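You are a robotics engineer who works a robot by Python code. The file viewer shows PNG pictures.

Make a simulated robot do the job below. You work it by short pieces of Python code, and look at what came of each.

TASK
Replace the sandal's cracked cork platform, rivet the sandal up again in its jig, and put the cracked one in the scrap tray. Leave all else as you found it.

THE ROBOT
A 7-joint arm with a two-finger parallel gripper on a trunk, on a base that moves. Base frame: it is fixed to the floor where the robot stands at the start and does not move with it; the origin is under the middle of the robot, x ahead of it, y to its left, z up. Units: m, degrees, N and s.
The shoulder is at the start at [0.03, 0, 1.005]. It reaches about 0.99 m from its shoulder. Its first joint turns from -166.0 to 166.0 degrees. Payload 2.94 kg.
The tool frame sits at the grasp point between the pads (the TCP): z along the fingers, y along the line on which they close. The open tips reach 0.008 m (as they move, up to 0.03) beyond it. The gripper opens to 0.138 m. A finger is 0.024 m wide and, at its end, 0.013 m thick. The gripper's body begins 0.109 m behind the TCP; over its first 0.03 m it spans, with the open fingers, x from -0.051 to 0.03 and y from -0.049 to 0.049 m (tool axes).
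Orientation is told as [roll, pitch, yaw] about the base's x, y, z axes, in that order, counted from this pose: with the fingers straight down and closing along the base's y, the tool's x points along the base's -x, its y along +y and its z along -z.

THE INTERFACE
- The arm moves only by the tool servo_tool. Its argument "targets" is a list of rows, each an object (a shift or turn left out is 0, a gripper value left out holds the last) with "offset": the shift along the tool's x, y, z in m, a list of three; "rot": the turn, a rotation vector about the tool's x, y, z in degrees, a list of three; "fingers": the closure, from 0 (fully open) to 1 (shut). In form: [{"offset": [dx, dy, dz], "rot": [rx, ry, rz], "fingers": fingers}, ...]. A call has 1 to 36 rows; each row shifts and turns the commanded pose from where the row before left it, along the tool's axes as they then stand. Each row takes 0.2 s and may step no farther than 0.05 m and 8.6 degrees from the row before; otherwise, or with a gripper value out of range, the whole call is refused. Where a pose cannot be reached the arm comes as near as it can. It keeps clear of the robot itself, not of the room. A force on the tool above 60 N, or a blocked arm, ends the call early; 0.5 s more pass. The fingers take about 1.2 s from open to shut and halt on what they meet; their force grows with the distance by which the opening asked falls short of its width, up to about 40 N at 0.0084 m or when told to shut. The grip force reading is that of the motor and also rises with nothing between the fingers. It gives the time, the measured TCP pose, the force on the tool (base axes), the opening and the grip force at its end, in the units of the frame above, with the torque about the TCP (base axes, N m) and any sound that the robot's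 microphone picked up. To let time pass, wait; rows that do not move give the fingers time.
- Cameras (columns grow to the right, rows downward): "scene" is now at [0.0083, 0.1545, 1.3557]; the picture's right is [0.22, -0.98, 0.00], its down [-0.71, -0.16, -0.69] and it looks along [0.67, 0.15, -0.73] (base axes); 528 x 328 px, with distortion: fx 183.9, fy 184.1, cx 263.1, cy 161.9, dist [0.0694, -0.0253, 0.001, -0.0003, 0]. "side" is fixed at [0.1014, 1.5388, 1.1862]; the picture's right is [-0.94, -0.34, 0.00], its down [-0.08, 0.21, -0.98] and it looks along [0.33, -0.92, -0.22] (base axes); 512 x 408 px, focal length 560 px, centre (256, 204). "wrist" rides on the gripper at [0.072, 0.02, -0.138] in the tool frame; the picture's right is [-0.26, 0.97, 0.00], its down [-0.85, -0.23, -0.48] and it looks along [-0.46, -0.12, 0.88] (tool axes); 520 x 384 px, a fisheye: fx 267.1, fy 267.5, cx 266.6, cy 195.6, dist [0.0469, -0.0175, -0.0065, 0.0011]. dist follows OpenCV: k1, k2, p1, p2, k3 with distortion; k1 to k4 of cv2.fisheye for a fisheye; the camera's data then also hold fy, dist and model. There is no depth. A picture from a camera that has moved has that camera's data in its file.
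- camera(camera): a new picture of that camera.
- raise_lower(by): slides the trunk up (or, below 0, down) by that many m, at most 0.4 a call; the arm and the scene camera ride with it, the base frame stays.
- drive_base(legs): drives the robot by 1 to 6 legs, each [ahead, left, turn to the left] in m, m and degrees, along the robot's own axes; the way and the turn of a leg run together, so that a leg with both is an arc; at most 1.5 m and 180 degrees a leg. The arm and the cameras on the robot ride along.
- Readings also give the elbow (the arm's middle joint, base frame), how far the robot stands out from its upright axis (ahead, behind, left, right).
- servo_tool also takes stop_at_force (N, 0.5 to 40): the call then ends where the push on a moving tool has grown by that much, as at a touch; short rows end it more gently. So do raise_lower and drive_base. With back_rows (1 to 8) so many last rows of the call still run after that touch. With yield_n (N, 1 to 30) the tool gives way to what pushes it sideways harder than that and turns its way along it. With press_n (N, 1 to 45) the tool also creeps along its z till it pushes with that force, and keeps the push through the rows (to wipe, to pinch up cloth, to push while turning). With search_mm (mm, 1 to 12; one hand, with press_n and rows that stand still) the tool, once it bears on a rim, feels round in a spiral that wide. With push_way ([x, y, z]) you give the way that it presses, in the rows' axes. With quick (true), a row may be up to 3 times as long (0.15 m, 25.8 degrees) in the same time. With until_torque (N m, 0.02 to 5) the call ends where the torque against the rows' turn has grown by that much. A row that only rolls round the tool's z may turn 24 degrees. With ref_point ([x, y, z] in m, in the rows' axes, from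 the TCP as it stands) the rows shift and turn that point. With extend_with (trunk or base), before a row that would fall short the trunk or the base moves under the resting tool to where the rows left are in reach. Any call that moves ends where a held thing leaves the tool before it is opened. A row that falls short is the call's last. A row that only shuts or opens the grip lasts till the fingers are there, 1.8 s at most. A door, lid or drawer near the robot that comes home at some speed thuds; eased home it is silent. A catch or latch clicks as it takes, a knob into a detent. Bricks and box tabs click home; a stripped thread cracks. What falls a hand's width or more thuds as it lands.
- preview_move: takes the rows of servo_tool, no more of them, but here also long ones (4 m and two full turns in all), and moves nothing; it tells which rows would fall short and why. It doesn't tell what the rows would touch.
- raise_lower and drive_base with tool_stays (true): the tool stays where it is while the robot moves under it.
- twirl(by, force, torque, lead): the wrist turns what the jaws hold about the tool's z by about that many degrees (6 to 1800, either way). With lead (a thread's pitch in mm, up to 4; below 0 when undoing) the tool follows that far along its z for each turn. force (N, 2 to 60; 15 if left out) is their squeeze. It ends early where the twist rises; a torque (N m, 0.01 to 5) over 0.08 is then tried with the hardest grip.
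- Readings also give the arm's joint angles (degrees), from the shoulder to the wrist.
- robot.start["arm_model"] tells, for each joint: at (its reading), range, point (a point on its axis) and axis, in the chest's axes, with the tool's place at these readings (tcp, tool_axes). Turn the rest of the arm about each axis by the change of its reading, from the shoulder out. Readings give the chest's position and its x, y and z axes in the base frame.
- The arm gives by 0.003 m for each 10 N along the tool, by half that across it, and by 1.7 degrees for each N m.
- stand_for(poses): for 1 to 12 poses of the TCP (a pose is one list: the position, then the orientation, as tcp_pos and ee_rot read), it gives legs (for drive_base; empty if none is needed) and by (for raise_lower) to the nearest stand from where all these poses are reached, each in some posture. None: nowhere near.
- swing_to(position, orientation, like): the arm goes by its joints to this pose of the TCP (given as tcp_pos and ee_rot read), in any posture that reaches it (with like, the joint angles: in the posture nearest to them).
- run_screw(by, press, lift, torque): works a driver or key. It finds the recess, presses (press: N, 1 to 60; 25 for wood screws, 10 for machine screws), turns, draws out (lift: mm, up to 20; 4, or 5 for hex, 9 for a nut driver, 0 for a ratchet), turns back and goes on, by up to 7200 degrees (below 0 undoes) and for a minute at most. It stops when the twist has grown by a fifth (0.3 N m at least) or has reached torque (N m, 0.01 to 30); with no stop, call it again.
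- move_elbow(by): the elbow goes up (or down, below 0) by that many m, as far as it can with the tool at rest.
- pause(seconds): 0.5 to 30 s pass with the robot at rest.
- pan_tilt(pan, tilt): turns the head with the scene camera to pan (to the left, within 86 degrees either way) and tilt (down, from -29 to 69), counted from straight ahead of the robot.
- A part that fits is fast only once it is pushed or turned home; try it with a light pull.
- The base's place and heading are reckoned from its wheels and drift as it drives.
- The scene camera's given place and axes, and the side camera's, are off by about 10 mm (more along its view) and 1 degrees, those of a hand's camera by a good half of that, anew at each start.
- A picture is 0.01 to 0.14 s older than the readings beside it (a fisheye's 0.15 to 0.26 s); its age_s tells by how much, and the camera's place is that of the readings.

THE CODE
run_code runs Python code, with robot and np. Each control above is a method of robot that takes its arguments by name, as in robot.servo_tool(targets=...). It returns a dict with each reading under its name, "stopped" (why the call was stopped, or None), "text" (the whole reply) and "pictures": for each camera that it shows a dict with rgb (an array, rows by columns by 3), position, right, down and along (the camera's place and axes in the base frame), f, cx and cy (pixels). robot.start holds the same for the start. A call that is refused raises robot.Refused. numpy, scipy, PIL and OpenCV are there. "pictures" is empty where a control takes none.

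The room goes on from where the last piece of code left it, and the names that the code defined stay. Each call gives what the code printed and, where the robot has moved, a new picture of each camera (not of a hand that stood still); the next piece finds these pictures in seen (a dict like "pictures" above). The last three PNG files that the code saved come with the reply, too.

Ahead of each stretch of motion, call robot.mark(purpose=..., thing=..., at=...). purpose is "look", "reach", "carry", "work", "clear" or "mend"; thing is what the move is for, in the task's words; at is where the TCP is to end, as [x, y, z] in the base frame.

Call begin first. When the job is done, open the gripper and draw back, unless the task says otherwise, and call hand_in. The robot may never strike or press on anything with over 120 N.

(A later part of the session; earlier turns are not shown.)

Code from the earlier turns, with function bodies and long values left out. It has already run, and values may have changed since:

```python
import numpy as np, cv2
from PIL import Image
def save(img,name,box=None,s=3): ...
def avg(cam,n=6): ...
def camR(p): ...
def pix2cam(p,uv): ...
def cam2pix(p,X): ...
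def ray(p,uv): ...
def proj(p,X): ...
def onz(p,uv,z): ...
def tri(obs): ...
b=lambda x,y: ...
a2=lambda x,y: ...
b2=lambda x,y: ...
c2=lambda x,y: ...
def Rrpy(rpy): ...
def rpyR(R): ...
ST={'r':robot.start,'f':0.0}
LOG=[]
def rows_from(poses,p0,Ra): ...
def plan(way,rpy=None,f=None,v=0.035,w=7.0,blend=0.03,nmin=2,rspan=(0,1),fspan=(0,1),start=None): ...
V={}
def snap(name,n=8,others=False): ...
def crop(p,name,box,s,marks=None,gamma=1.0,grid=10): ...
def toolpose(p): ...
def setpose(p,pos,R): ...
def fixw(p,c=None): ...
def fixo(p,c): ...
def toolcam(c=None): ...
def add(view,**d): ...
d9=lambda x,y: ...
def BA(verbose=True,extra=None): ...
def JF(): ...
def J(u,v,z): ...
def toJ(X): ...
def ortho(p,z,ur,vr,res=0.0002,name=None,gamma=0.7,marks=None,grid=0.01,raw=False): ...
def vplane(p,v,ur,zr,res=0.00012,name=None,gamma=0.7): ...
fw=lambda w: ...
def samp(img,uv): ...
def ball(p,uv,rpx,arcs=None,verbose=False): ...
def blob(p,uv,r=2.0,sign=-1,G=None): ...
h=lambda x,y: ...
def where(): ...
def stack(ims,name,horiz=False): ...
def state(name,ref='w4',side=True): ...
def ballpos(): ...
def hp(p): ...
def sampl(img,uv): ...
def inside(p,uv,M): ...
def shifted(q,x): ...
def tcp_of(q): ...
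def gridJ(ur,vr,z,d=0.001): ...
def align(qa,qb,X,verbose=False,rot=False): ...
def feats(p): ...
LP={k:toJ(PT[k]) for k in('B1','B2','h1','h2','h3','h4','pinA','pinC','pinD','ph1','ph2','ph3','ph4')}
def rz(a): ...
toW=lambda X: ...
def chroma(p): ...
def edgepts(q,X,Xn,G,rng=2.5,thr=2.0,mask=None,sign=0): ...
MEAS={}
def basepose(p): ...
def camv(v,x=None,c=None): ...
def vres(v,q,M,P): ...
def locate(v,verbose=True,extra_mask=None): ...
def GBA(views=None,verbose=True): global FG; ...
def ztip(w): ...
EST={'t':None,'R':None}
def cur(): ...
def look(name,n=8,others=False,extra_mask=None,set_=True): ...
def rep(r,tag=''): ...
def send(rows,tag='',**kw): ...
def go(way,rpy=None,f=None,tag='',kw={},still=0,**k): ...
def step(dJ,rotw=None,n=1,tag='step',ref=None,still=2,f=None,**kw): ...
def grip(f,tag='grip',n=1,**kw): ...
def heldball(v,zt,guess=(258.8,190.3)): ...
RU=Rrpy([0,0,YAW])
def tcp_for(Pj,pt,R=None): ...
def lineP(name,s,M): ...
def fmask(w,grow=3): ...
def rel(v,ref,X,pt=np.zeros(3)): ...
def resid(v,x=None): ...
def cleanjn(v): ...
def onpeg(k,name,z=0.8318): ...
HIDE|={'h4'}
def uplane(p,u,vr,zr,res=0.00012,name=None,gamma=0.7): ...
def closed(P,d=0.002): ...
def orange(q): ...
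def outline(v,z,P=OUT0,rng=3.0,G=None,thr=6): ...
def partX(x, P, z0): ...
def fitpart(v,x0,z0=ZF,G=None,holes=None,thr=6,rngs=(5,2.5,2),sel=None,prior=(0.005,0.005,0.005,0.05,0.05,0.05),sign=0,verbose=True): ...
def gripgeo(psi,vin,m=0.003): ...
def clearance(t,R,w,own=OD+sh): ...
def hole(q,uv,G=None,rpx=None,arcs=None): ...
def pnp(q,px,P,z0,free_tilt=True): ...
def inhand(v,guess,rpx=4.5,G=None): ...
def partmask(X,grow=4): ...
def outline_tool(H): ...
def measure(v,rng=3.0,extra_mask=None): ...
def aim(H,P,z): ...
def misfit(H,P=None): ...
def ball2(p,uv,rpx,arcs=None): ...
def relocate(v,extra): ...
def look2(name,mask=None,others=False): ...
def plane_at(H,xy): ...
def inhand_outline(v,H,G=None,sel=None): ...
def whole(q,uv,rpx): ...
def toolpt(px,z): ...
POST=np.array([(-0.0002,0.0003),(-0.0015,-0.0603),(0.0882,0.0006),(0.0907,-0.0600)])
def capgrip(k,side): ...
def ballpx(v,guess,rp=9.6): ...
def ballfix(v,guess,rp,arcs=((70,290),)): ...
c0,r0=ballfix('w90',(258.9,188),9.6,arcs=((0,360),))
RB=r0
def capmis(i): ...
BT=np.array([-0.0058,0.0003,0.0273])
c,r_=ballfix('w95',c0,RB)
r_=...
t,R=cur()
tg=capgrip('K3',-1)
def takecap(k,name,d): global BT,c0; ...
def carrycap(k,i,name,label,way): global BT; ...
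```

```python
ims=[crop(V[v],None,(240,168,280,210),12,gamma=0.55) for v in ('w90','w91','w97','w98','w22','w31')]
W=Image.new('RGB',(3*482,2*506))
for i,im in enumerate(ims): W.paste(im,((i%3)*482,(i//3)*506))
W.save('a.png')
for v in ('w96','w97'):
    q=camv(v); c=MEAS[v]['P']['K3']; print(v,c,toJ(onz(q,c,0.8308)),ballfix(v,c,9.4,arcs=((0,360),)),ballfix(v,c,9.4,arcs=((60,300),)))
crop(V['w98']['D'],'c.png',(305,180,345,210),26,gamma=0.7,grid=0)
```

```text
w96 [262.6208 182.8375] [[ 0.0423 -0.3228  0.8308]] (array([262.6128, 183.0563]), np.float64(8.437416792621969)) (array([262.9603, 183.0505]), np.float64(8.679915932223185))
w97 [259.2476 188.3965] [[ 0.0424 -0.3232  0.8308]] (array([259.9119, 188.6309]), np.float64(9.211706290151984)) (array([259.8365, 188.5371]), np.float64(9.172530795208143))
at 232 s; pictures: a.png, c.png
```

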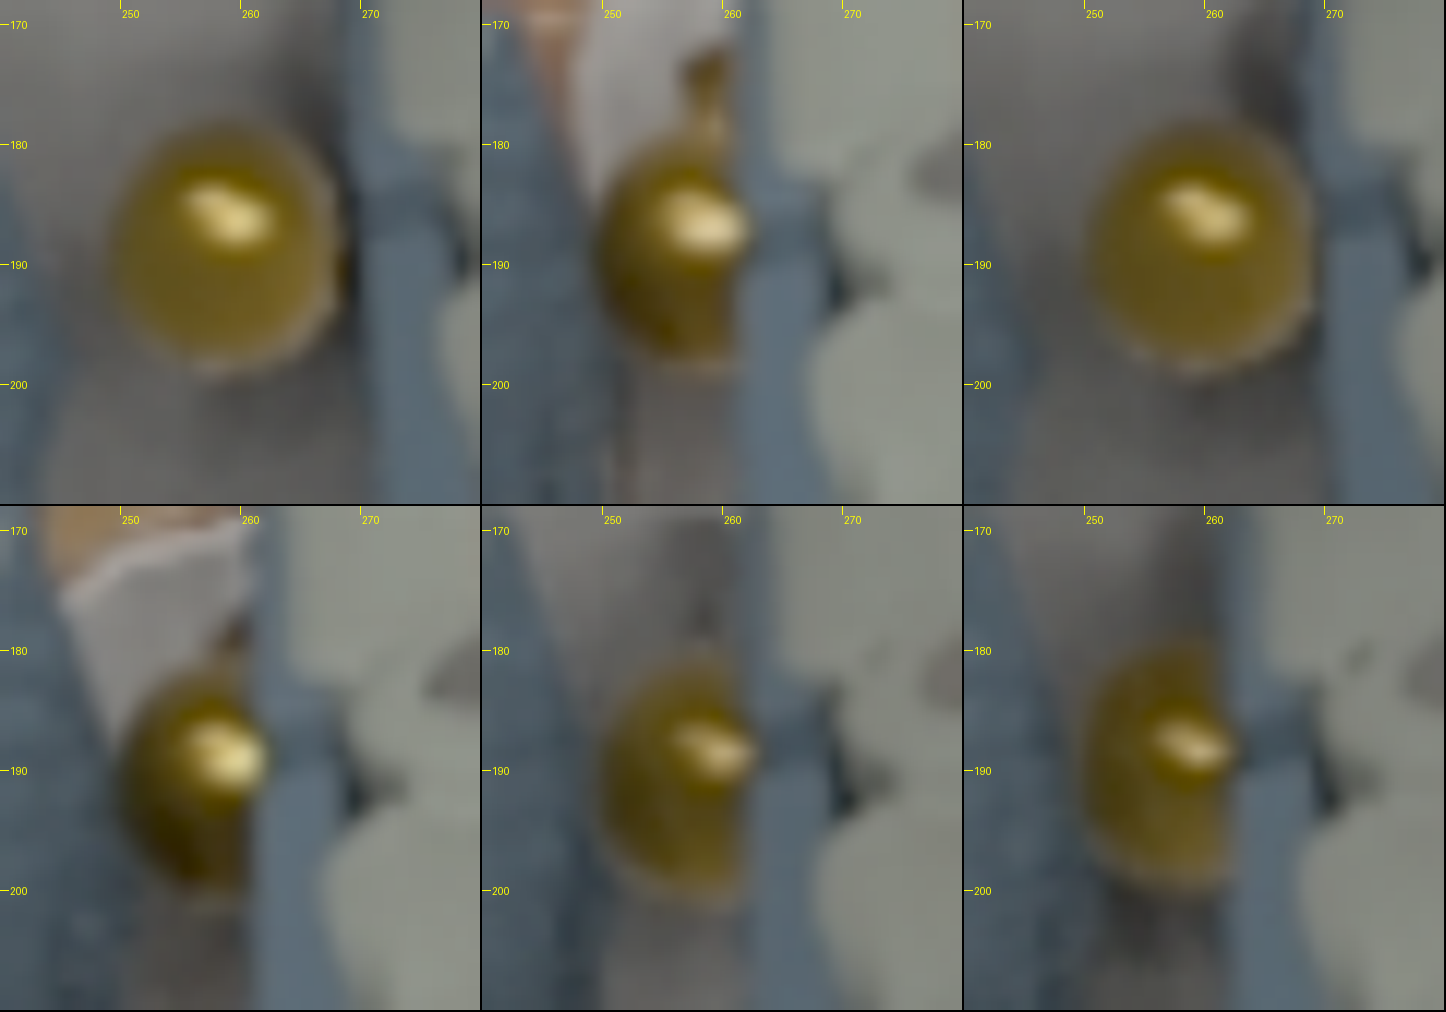

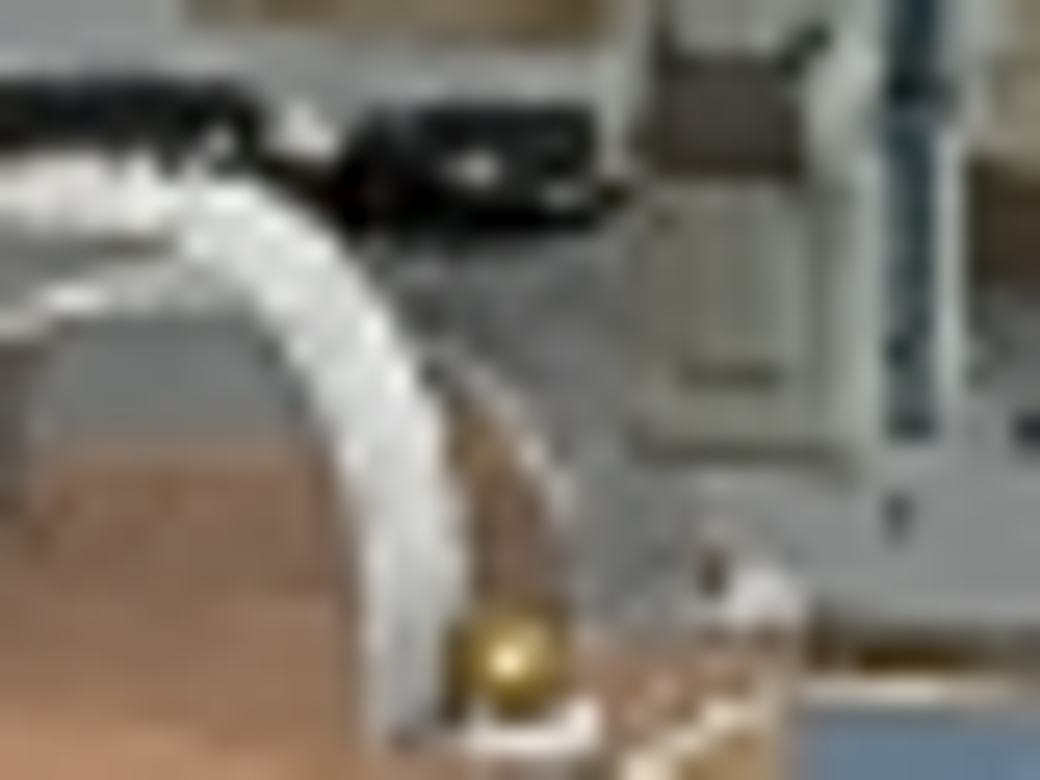

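```python
c0=np.array([259.3,191.0]); BT=toolpt(c0,0.0249); BT[1]=0.0003; print(BT); e,z=capmis(1)
r=step([-e[0]*0.85,0.0001,0.8785-z],n=3,tag='ease down',still=3,stop_at_force=3)
q=look('w99'); e,z=capmis(1)
c,r_=ball2(q,proj(q,toW(np.r_[POST[0],0.8718]))[0],9.5); print('cap 1 seen at',toJ(onz(q,c,0.8718)),r_)
```

```text
[-0.0064  0.0003  0.0249]
cap minus post (mm) [-1.59 -0.33] centre z 0.8871
ease down t 233.2 read J [-0.0062 -0.0607  0.9036] [-0.1, -0.1, -6.0] F(mean) [-0.1  0.1  0.1] M [-0.03 -0.02 -0.01] w 0.013 gf 34.6   trunk 1.0049
w99 TCP J [-0.0067 -0.0608  0.903 ] rpy [-0.04 -0.05 -5.92] corr [-0.5 -0.5 -0.4] sd [0.12 0.15 0.14] chi 0.23 {'jl': 35, 'jr': 9, 'jnb': 48} ['B1', 'pinA', 'pinD', 'K2', 'K4']
   off dead reckoning (mm) [ 1.44 -0.05 -0.39] [ 0.03 -0.03  0.04]
cap minus post (mm) [ 1.21 -0.26] centre z 0.8781
cap 1 seen at [[-0.0001 -0.0003  0.8718]] 8.887640733645707
at 233 s; pictures: scene, wrist, side
```

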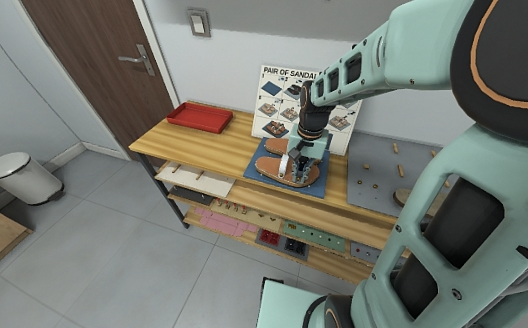

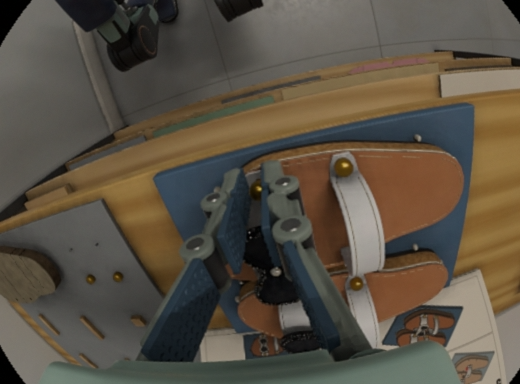

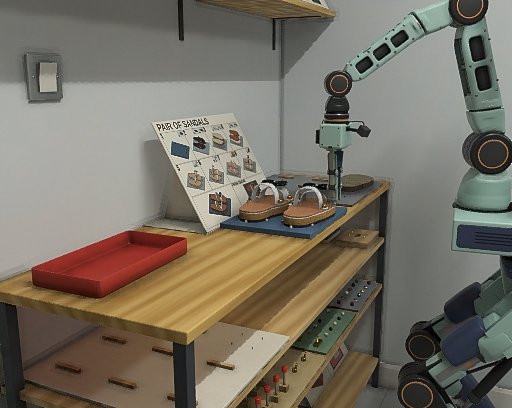

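```python
def seatcap(i,label,d,n1,n2,push=0.007):
    robot.mark(purpose='work',thing=label,at=[float(x) for x in J(*POST[i],0.8718)-RU@BT])
    t,R=cur(); z=toJ(t+R@BT)[2]; dz=0.8705-z
    r=go([t+JF()@[d[0],d[1],-0.0003],t+JF()@[d[0],d[1],dz]],None,tag='onto post',v=0.0016,blend=0.0002,kw=dict(stop_at_force=7))
    F=ST['F'].copy(); q=look(n1); e,z=capmis(i)
    if z<0.8732:
        lat=np.clip(F[:2]*0.0003,-0.001,0.001)*(np.abs(F[:2])>1.2)
        r=step([lat[0],lat[1],-push],n=6,tag='press',still=2,stop_at_force=24)
        q=look(n2); capmis(i); print('held',ballfix(n2,c0,9.55 if BT[0]<0 else 9.9))
        return 'snap' in r['text']
ok=seatcap(1,'rivet cap 2',(-0.0007,0.0001),'w100','w101'); print(ok)
```

```text
onto post t 235.0 read J [-0.0065 -0.0594  0.8967] [-0.1, 0.1, -6.0] F [-2.1  0.2  1.8] M [-0.01  0.06 -0.01] w 0.013 gf 35.0   trunk 1.0049
w100 TCP J [-0.0074 -0.0602  0.8975] rpy [-0.08  0.15 -5.91] corr [-0.7 -0.6  0.9] sd [0.12 0.15 0.14] chi 0.3 {'jl': 35, 'jr': 8, 'jnb': 48} ['B1', 'pinA', 'pinD', 'K2', 'K4']
   off dead reckoning (mm) [0.1  0.49 2.11] [-0.02  0.21  0.02]
cap minus post (mm) [0.51 0.31] centre z 0.8726
press t 236.8 read J [-0.0076 -0.06    0.8964] [0.1, -0.5, -5.9] F(mean) [-1.3  0.2 14. ] M [-0.02 -0.13 -0.01] w 0.013 gf 35.0  ['heard: snap'] trunk 1.005
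w101 TCP J [-0.0073 -0.0601  0.8956] rpy [ 0.04 -0.39 -5.93] corr [ 0.2 -0.1 -0.1] sd [0.11 0.16 0.15] chi 0.31 {'jl': 35, 'jr': 8, 'jnb': 48} ['B1', 'pinA', 'pinD', 'K2', 'K4']
   off dead reckoning (mm) [0.66 0.09 5.13] [ 0.07 -0.55 -0.03]
cap minus post (mm) [0.77 0.45] centre z 0.8708
held (array([260.0969, 190.8748]), np.float64(9.574484155425349))
True
at 237 s; pictures: scene, wrist, side
```

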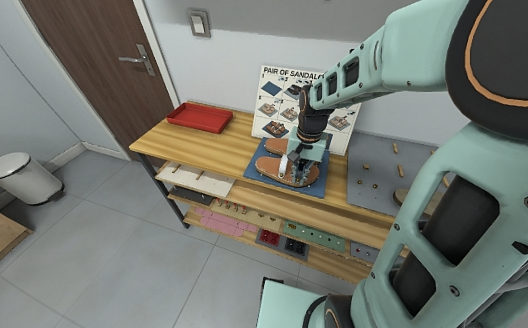

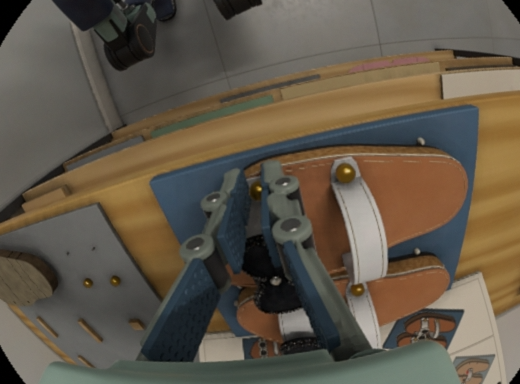

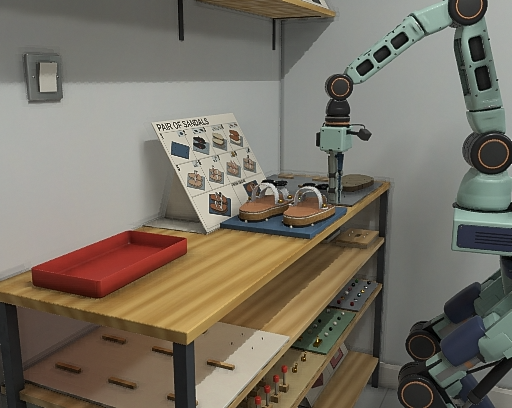

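```python
def letgo(label,up=0.0088):
    t,R=cur()
    r=step([0,0,up],n=3,tag='unload and tug',still=3); F=ST['F'].copy()
    robot.mark(purpose='clear',thing=label,at=[float(x) for x in t+[0,0,0.035]])
    r=send([{'fingers':fw(0.016)},{'fingers':fw(0.021)}],'release')
    p=dict(r['pictures']['wrist']); p['r']=r; EST['t'],EST['R']=basepose(p); return F
F=letgo('rivet cap 2'); t,R=cur()
tg=capgrip('K2',1)
robot.mark(purpose='reach',thing='rivet cap 3',at=[float(x) for x in tg])
r=go([t+JF()@[-0.003,0,0.035],J(0.0,-0.14,0.932),tg+[0,0,0.06],tg+[0,0,0.012]],RU,tag='to cap 3',blend=0.02,v=0.035,still=3)
q=look('w102',others=True); print('to go',(tg-cur()[0])@JF())
crop(V['w102'],'a.png',(0,0,520,384),2,gamma=0.8,grid=20)
crop(V['w102']['D'],'c.png',(270,175,350,235),14,gamma=0.7,grid=0)
```

```text
unload and tug t 238.2 read J [-0.0081 -0.0596  0.8985] [-0.2, 0.1, -6.0] F(mean) [ 0.2  0.7 -1.6] M [-0.03  0.09  0.01] w 0.013 gf 35.2   trunk 1.005
release t 239.4 read J [-0.008  -0.0597  0.8987] [-0.2, 0.1, -6.0] F(mean) [-0.1 -0.  -0.6] M [-0.02 -0.    0.01] w 0.021 gf 0.3   trunk 1.005
Traceback (most recent call last):
  File "code134", line 7, in <module>
    F=letgo('rivet cap 2'); t,R=cur()
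  File "code134", line 6, in letgo
    p=dict(r['pictures']['wrist']); p['r']=r; EST['t'],EST['R']=basepose(p); return F
           ~~~~~~~~~~~~~^^^^^^^^^
KeyError: 'wrist'
at 239 s; pictures: scene, wrist, side
```

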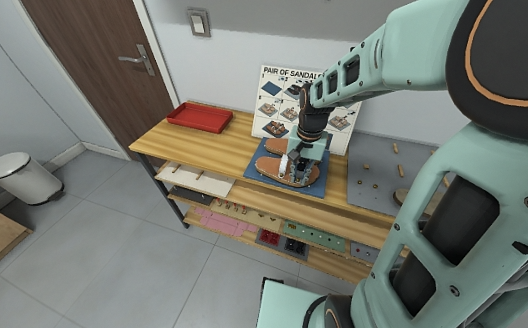

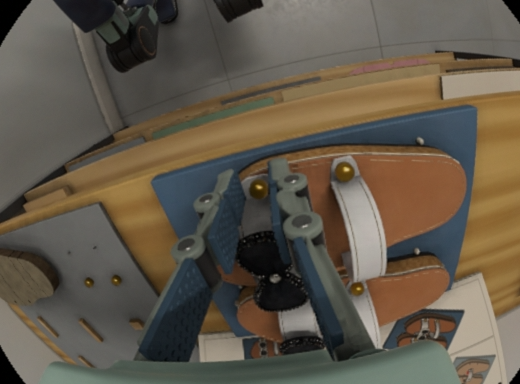

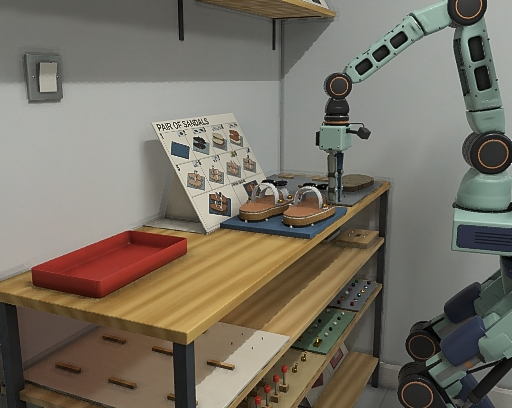

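```python
def letgo(label,name,up=0.0088):
    t,R=cur()
    r=step([0,0,up],n=3,tag='unload and tug',still=3); F=ST['F'].copy()
    robot.mark(purpose='clear',thing=label,at=[float(x) for x in t+[0,0,0.035]])
    r=send([{'fingers':fw(0.021)}],'release'); look(name); return F
q=look('w101b'); t,R=cur()
for i in (0,1):
    c,r_=ball2(q,proj(q,toW(np.r_[POST[i],0.8718]))[0],9.7); print('cap seen at',toJ(onz(q,c,0.8718)),r_)
tg=capgrip('K2',1)+[0,0,0.0004]
robot.mark(purpose='reach',thing='rivet cap 3',at=[float(x) for x in tg])
r=go([t+JF()@[-0.003,0,0.035],J(0.0,-0.14,0.932),tg+[0,0,0.06],tg+[0,0,0.012]],RU,tag='to cap 3',blend=0.02,v=0.035,still=3)
q=look('w102',others=True); print('to go',(tg-cur()[0])@JF())
crop(V['w102'],'a.png',(0,0,520,384),2,gamma=0.8,grid=20)
crop(V['w102']['D'],'c.png',(270,175,350,235),14,gamma=0.7,grid=0)
```

```text
w101b TCP J [-0.0075 -0.06    0.898 ] rpy [-0.13  0.09 -5.93] corr [-0.  -0.5 -0.2] sd [0.11 0.16 0.14] chi 0.24 {'jl': 35, 'jr': 8, 'jnb': 48} ['B1', 'pinA', 'pinD', 'K2', 'K4']
   off dead reckoning (mm) [-0.15  0.15 -6.46] [-0.12  0.5  -0.  ]
cap seen at [[ 0.0001 -0.0003  0.8718]] 9.115885526730755
cap seen at [[-0.0018 -0.0599  0.8718]] 9.114616595505145
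to cap 3 t 242.3 read J [ 0.1006 -0.2742  0.8699] [0.4, -0.2, -5.3] F(mean) [-0.1  0.1 -0.2] M [ 0.   -0.01  0.  ] w 0.021 gf 0.1   trunk 1.005
w102 TCP J [ 0.1001 -0.2741  0.8705] rpy [ 0.39 -0.2  -5.37] corr [-0.2 -0.3  0.5] sd [0.1  0.09 0.23] chi 0.2 {'ml': 23, 'mn': 43} ['K2', 'K4']
   off dead reckoning (mm) [-0.31 -1.64  0.29] [ 0.37 -0.23  0.33]
to go [ 0.0003  0.0017 -0.0123]
at 242 s; pictures: scene, wrist, side, a.png, c.png
```

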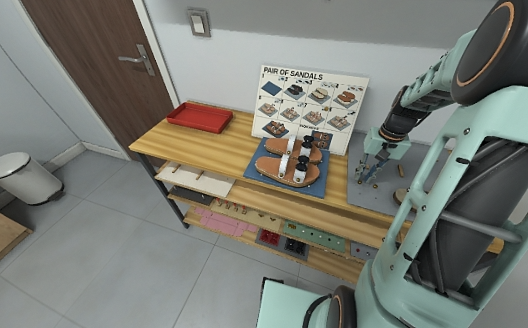

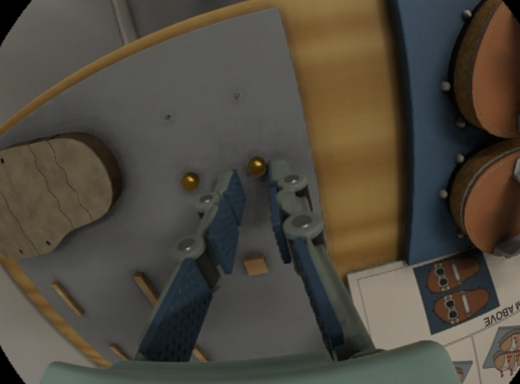

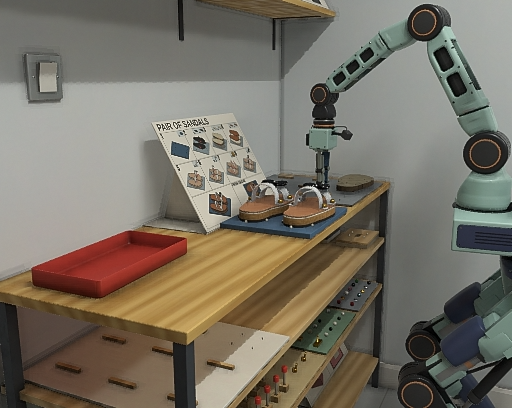

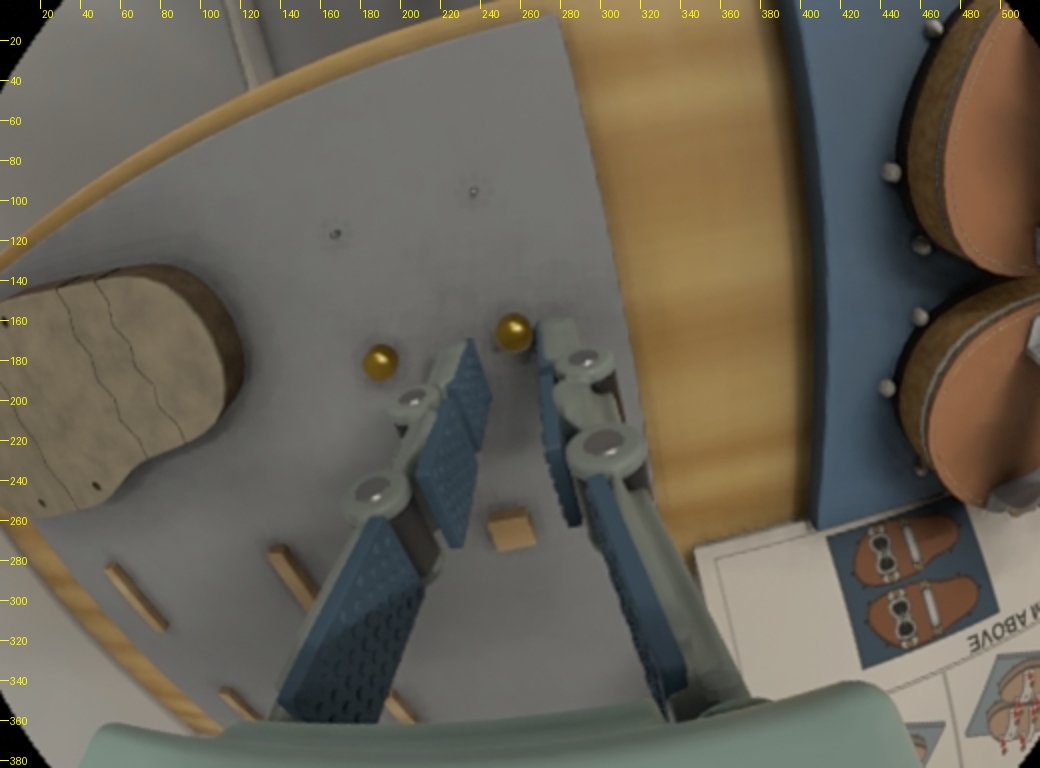

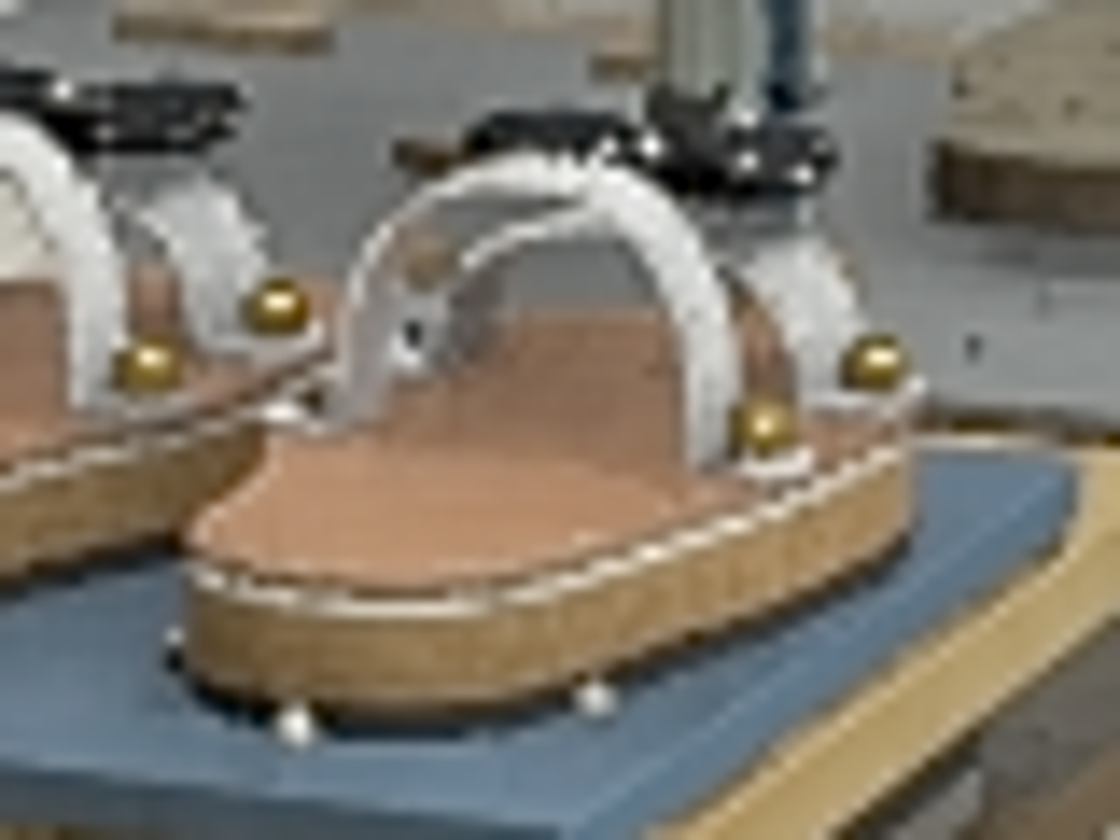

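```python
if takecap('K2','w103',[0.0002,0.0006,-0.0118]):
    carrycap('K2',2,'w104','rivet cap 3',lambda tg:[J(0.099,-0.17,0.958),tg+JF()@[0.0015,0,0.058],tg+JF()@[0.001,0,0.018]])
    crop(V['w104'],'b.png',(0,0,520,384),2,gamma=0.8,grid=0)
```

```text
down t 243.9 read J [ 0.1001 -0.2724  0.8589] [0.4, -0.2, -5.3] F(mean) [ 0.1  0.4 -0.1] M [ 0.01 -0.02 -0.01] w 0.021 gf 0.1   trunk 1.005
w103 TCP J [ 0.1012 -0.2724  0.8599] rpy [ 0.33 -0.1  -5.32] corr [0.7 0.  0.8] sd [0.1  0.08 0.23] chi 0.28 {'ml': 22, 'mn': 40} ['K2', 'K4']
   off dead reckoning (mm) [0.85 1.09 1.18] [-0.05  0.1   0.05]
cap in tool by map [ 0.007  -0.0002  0.0289] px [253.5859 171.6099] 9.234802030697196 BT [ 0.0075 -0.      0.0272]
grip cap t 245.1 read J [ 0.1001 -0.2724  0.859 ] [0.4, -0.2, -5.3] F(mean) [-0.1  0.1  0.2] M [0.01 0.03 0.  ] w 0.0133 gf 34.0   trunk 1.005
carry cap t 248.4 read J [0.0967 0.0016 0.9143] [0.0, -0.1, -5.9] F(mean) [ 0.2  0.2 -0.4] M [ 0.01 -0.02  0.03] w 0.0133 gf 34.1   trunk 1.005
w104 TCP J [0.0968 0.002  0.9141] rpy [-0.13 -0.14 -5.93] corr [-0.   0.2 -0.6] sd [0.14 0.16 0.15] chi 0.56 {'jl': 34, 'jr': 21, 'jn': 31, 'mn': 10} ['B2', 'pinA', 'pinD', 'K4']
   off dead reckoning (mm) [ 0.19  1.75 -2.84] [-0.15 -0.12 -0.23]
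held [253.4895 172.0967] 8.574175075738115 before [253.5859 171.6099]
cap minus post (mm) [1.22 1.71] centre z 0.8869
at 248 s; pictures: scene, wrist, side, a.png, b.png
```

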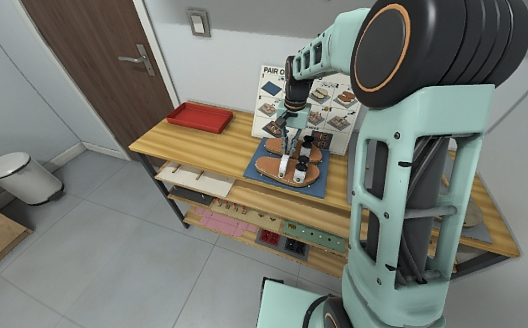

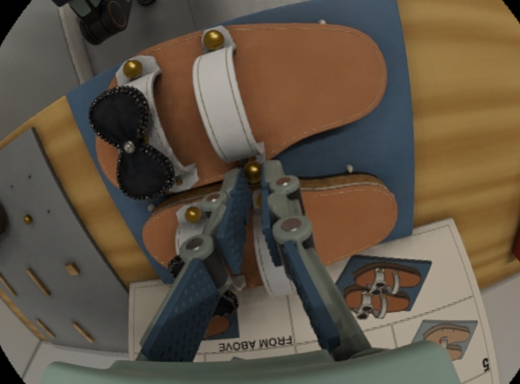

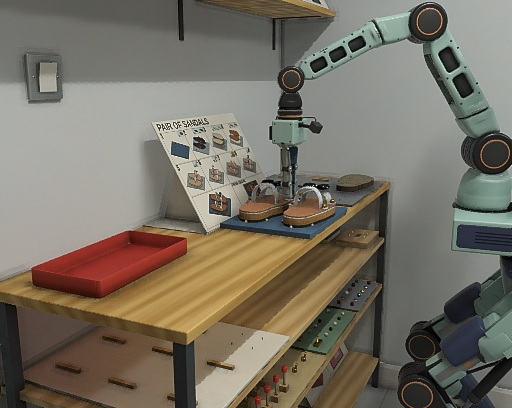

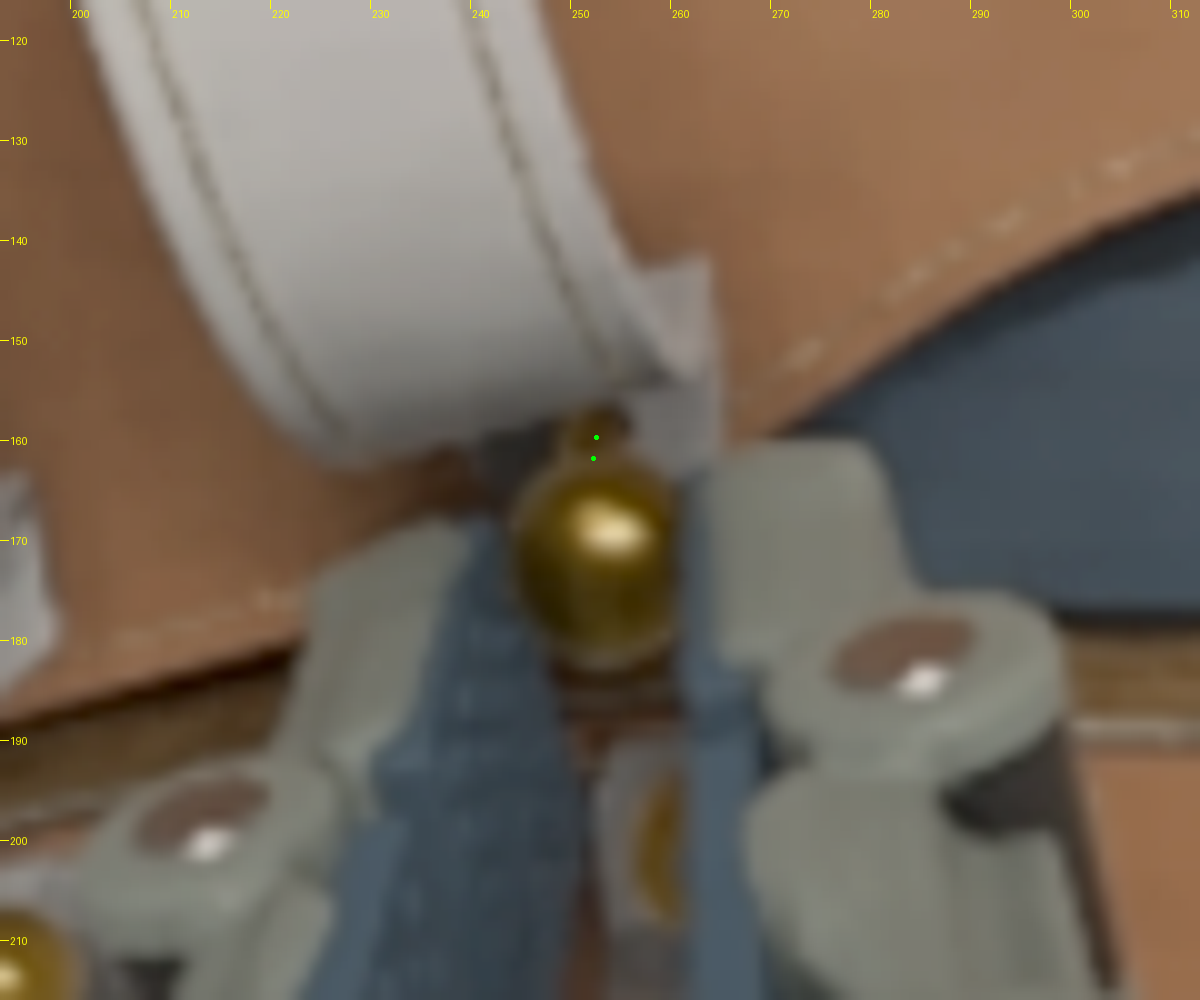

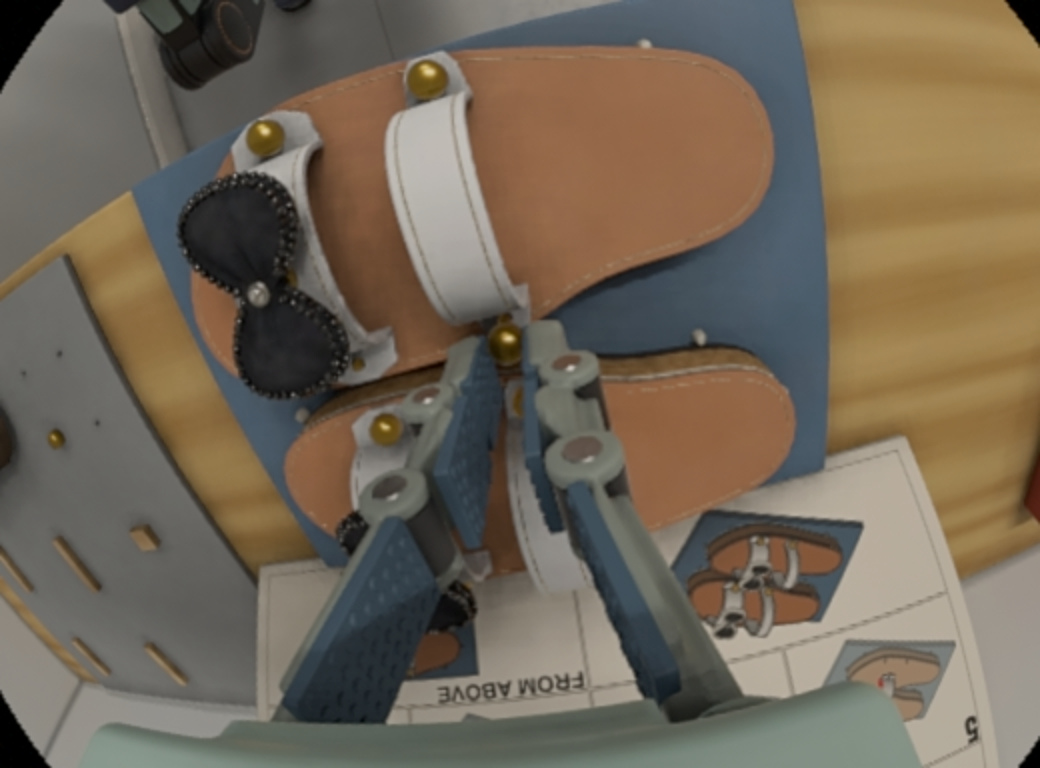

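```python
c0=np.array([253.5,172.0]); BT=toolpt(c0,0.0272); BT[1]=0.0002; POST[2]+=[0,-0.0002]; print(BT); e,z=capmis(2)
r=step([-(e[0]-0.0002)*0.8,-(e[1]-0.0008),0.8785-z],n=3,tag='ease down',still=3,stop_at_force=3)
q=look('w105'); e,z=capmis(2)
```

```text
[0.0072 0.0002 0.0272]
cap minus post (mm) [1.49 1.81] centre z 0.8869
ease down t 249.8 read J [0.0967 0.0015 0.9056] [0.0, -0.1, -5.9] F(mean) [-0.   0.1  0. ] M [-0.01 -0.01  0.  ] w 0.0133 gf 34.1   trunk 1.005
w105 TCP J [0.0963 0.0007 0.9057] rpy [-0.07 -0.22 -5.93] corr [-0.4 -0.4  0.1] sd [0.11 0.13 0.13] chi 0.49 {'jl': 34, 'jr': 21, 'jn': 28, 'mn': 8} ['B2', 'pinA', 'pinD', 'K4']
   off dead reckoning (mm) [ 0.51 -0.36  0.03] [ 0.05 -0.09  0.  ]
cap minus post (mm) [1.01 0.47] centre z 0.8785
at 250 s; pictures: scene, wrist, side
```

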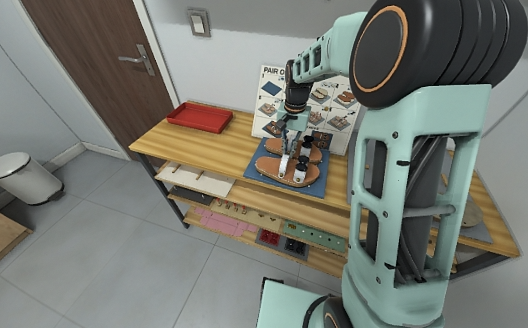

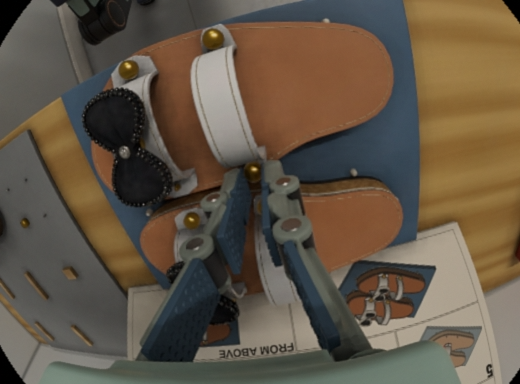

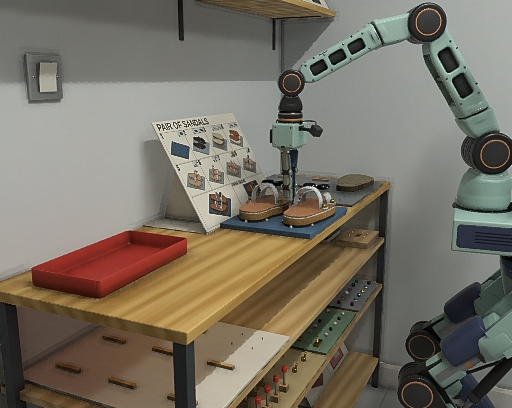

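```python
ok=seatcap(2,'rivet cap 3',(-0.0006,-0.0004),'w106','w107'); print(ok)
```

```text
onto post t 251.6 read J [ 0.0956 -0.0003  0.8989] [0.1, -0.1, -5.9] F [-0.4 -0.7  1.8] M [0.03 0.   0.01] w 0.0133 gf 34.6   trunk 1.0051
w106 TCP J [ 0.0959 -0.0002  0.8983] rpy [-0.02 -0.1  -5.92] corr [ 0.1 -0.2 -0.2] sd [0.12 0.16 0.13] chi 0.4 {'jl': 34, 'jr': 21, 'jn': 24, 'mn': 6} ['pinA', 'pinD', 'K4']
   off dead reckoning (mm) [ 0.24 -0.48  0.57] [0.06 0.11 0.01]
cap minus post (mm) [ 0.59 -0.38] centre z 0.8711
press t 253.4 read J [ 0.0957 -0.0004  0.8987] [0.1, -0.3, -5.8] F(mean) [-2.2  1.1 16.2] M [0.02 0.17 0.  ] w 0.0133 gf 34.0  ['heard: snap'] trunk 1.005
w107 TCP J [ 0.0961 -0.      0.898 ] rpy [ 0.08 -0.14 -5.91] corr [ 0.2  0.  -1.2] sd [0.12 0.16 0.14] chi 0.51 {'jl': 34, 'jr': 21, 'jn': 26, 'mn': 6} ['pinA', 'pinD', 'K4']
   off dead reckoning (mm) [0.14 0.16 6.66] [ 0.1  -0.05  0.01]
cap minus post (mm) [ 0.74 -0.18] centre z 0.8707
held (array([254.8032, 171.4697]), np.float64(9.937071004726635))
True
at 253 s; pictures: scene, wrist, side
```

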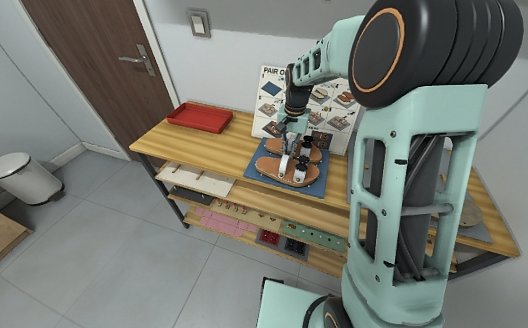

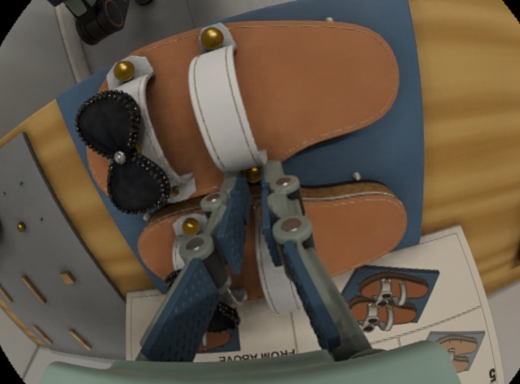

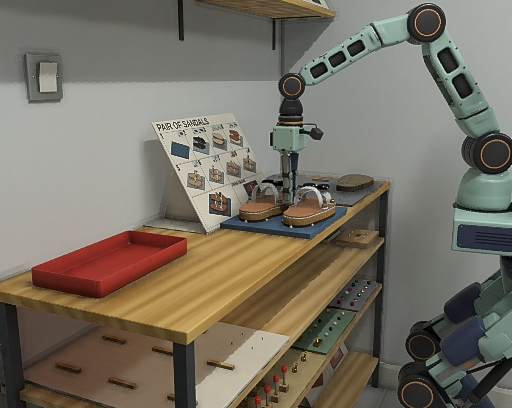

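```python
F=letgo('rivet cap 3','w108'); t,R=cur(); q=camv('w108')
c,r_=ball2(q,proj(q,toW(np.r_[POST[2],0.8718]))[0],9.7,[(0,200)]); print('cap seen at',toJ(onz(q,c,0.8718)),r_)
tg=capgrip('K4',1)+[0,0,0.0008]
robot.mark(purpose='reach',thing='rivet cap 4',at=[float(x) for x in tg])
r=go([t+JF()@[0.001,0,0.06],J(0.099,-0.17,0.956),tg+[0,0,0.06],tg+[0,0,0.012]],RU,tag='to cap 4',blend=0.018,v=0.035,still=3)
q=look('w109',others=True); print('to go',(tg-cur()[0])@JF())
crop(V['w108'],'a.png',(60,0,420,260),3.5,gamma=0.7,grid=20)
crop(V['w109']['D'],'c.png',(270,175,350,235),14,gamma=0.7,grid=0)
```

```text
unload and tug t 254.7 read J [0.0948 0.0006 0.9001] [-0.1, -0.3, -5.9] F(mean) [-0.3  0.2  0.6] M [ 0.01 -0.04 -0.02] w 0.0133 gf 33.7   trunk 1.0047
release t 255.4 read J [0.0948 0.0005 0.9002] [-0.1, -0.3, -5.9] F(mean) [-0.1  0.   0.2] M [ 0.03 -0.02  0.01] w 0.0214 gf 0.6   trunk 1.0047
w108 TCP J [ 0.0955 -0.      0.8988] rpy [-0.04 -0.24 -5.94] corr [ 0.3 -0.6 -0.8] sd [0.12 0.15 0.14] chi 0.45 {'jl': 34, 'jr': 21, 'jn': 25, 'mn': 6} ['pinA', 'pinD', 'K4']
   off dead reckoning (mm) [-0.55  0.01 -7.93] [-0.13 -0.09 -0.03]
cap seen at [[ 0.0887 -0.0002  0.8718]] 8.512982033738268
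to cap 4 t 258.8 read J [ 0.1002 -0.3262  0.8707] [0.0, 0.2, -5.4] F(mean) [-0.2 -0.1 -0.3] M [ 0.    0.   -0.01] w 0.0206 gf 0.0   trunk 1.0047
w109 TCP J [ 0.1013 -0.3258  0.8723] rpy [-0.01  0.32 -5.55] corr [0.6 0.3 1.7] sd [0.11 0.14 0.33] chi 0.32 {'ml': 41, 'mn': 46} ['K4']
   off dead reckoning (mm) [ 1.93 -2.21  1.69] [0.02 0.32 0.16]
to go [-0.002   0.0022 -0.0137]
at 259 s; pictures: scene, wrist, side, a.png, c.png
```

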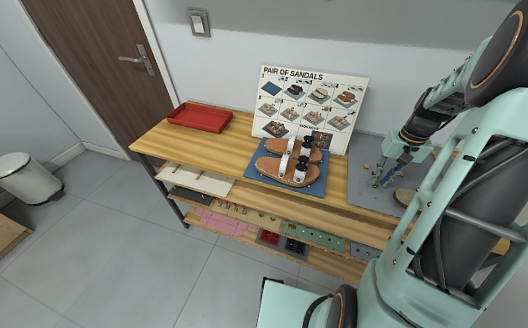

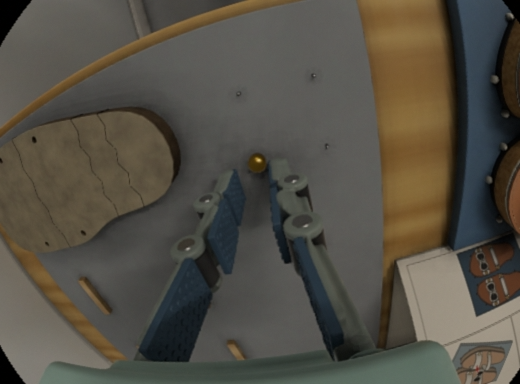

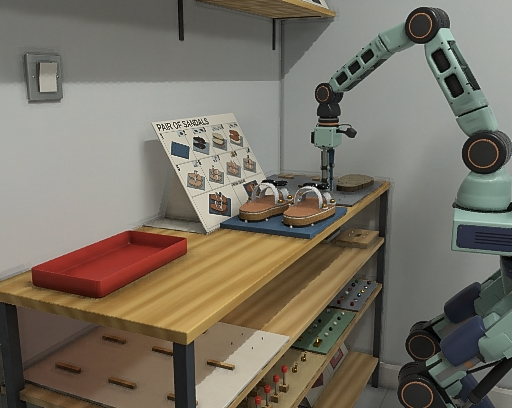

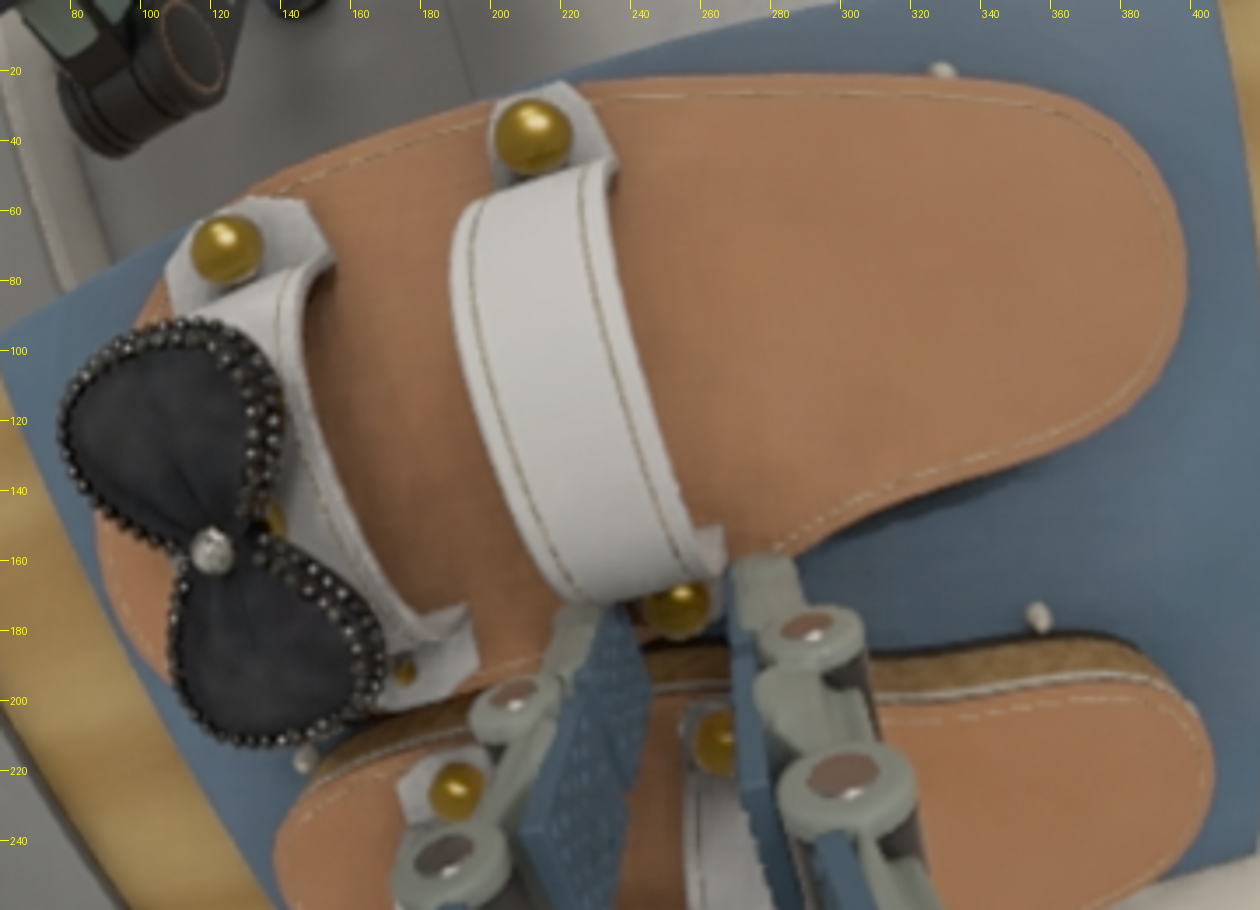

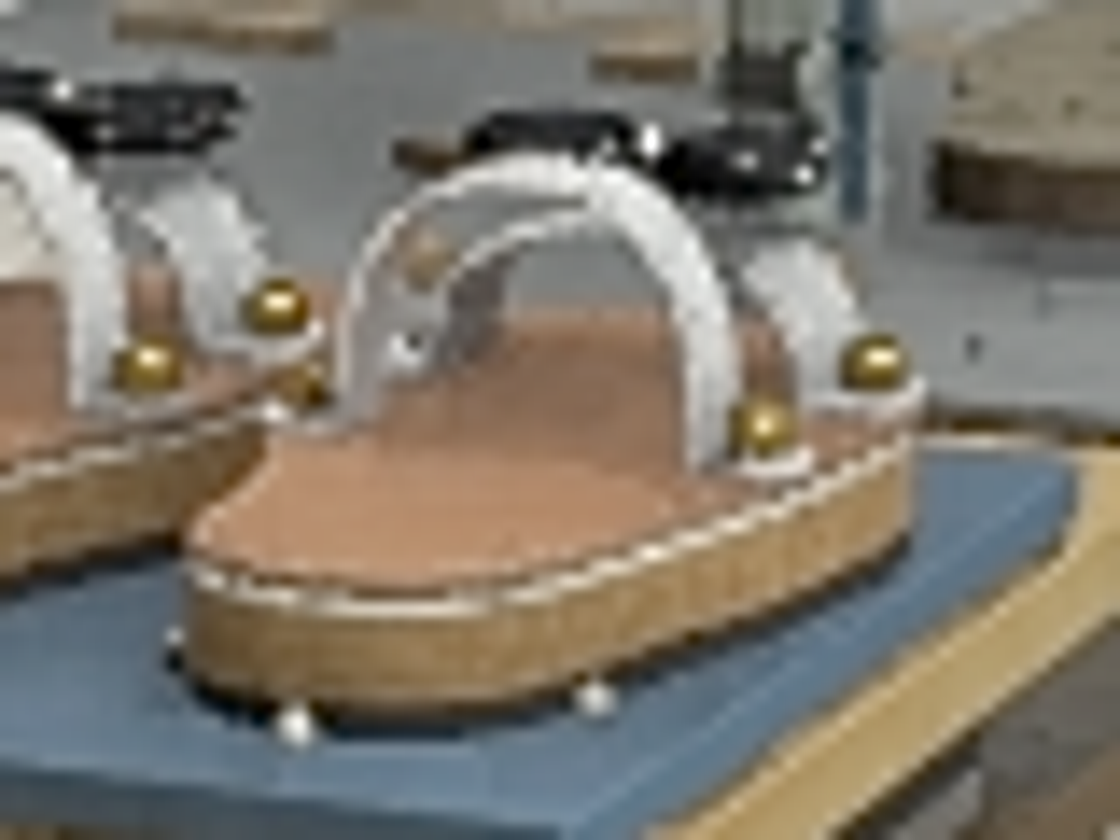

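```python
q=camv('w108'); I=V['w108']['rgb'].astype(float); c,a_,s_=blob(q,(175.5,192),3.5,G=I[...,2]); print('R4 seen',toJ(onz(q,c,0.8685)))
POST[3]=[0.0908,-0.0601]
if takecap('K4','w110',[-0.0014,0.0012,-0.0128]):
    carrycap('K4',3,'w111','rivet cap 4',lambda tg:[J(0.100,-0.19,0.958),tg+JF()@[0.002,0,0.058],tg+JF()@[0.0015,0,0.019]])
    crop(V['w111'],'b.png',(0,0,520,384),2,gamma=0.8,grid=0)
```

```text
R4 seen [[ 0.0909 -0.0598  0.8685]]
down t 260.4 read J [ 0.0996 -0.3227  0.8589] [0.0, 0.2, -5.4] F(mean) [ 0.3 -0.   0.3] M [ 0.02 -0.04 -0.03] w 0.0206 gf 0.0   trunk 1.0047
w110 TCP J [ 0.1002 -0.3229  0.8592] rpy [-0.12  0.28 -5.56] corr [ 0.8 -0.1  0.7] sd [0.09 0.11 0.24] chi 0.21 {'ml': 41, 'mn': 42} ['K4']
   off dead reckoning (mm) [ 0.34  1.63 -0.25] [-0.12 -0.02 -0.02]
cap in tool by map [ 0.007  -0.0005  0.0283] px [253.0042 172.0984] 9.244876859730036 BT [ 0.0075 -0.0004  0.0266]
grip cap t 261.6 read J [ 0.0992 -0.3227  0.8588] [0.0, 0.2, -5.4] F(mean) [ 0.2 -0.1  0.2] M [ 0.03 -0.01 -0.01] w 0.0126 gf 33.7   trunk 1.0047
carry cap t 264.9 read J [ 0.0988 -0.0585  0.9176] [0.2, 0.0, -5.5] F(mean) [ 0.  -0.  -0.2] M [-0.01  0.02 -0.01] w 0.0126 gf 33.9   trunk 1.0047
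w111 TCP J [ 0.0986 -0.059   0.9169] rpy [ 0.19  0.09 -5.54] corr [-0.5 -0.6 -0.9] sd [0.13 0.14 0.14] chi 0.55 {'jl': 34, 'jr': 21, 'jn': 23, 'mn': 20} ['B1', 'pinA', 'pinD']
   off dead reckoning (mm) [-1.08  1.41 -0.44] [0.2  0.07 0.16]
held [254.5781 171.3889] 9.900987811364065 before [253.0042 172.0984]
cap minus post (mm) [0.34 1.47] centre z 0.8904
at 265 s; pictures: scene, wrist, side, a.png, b.png
```

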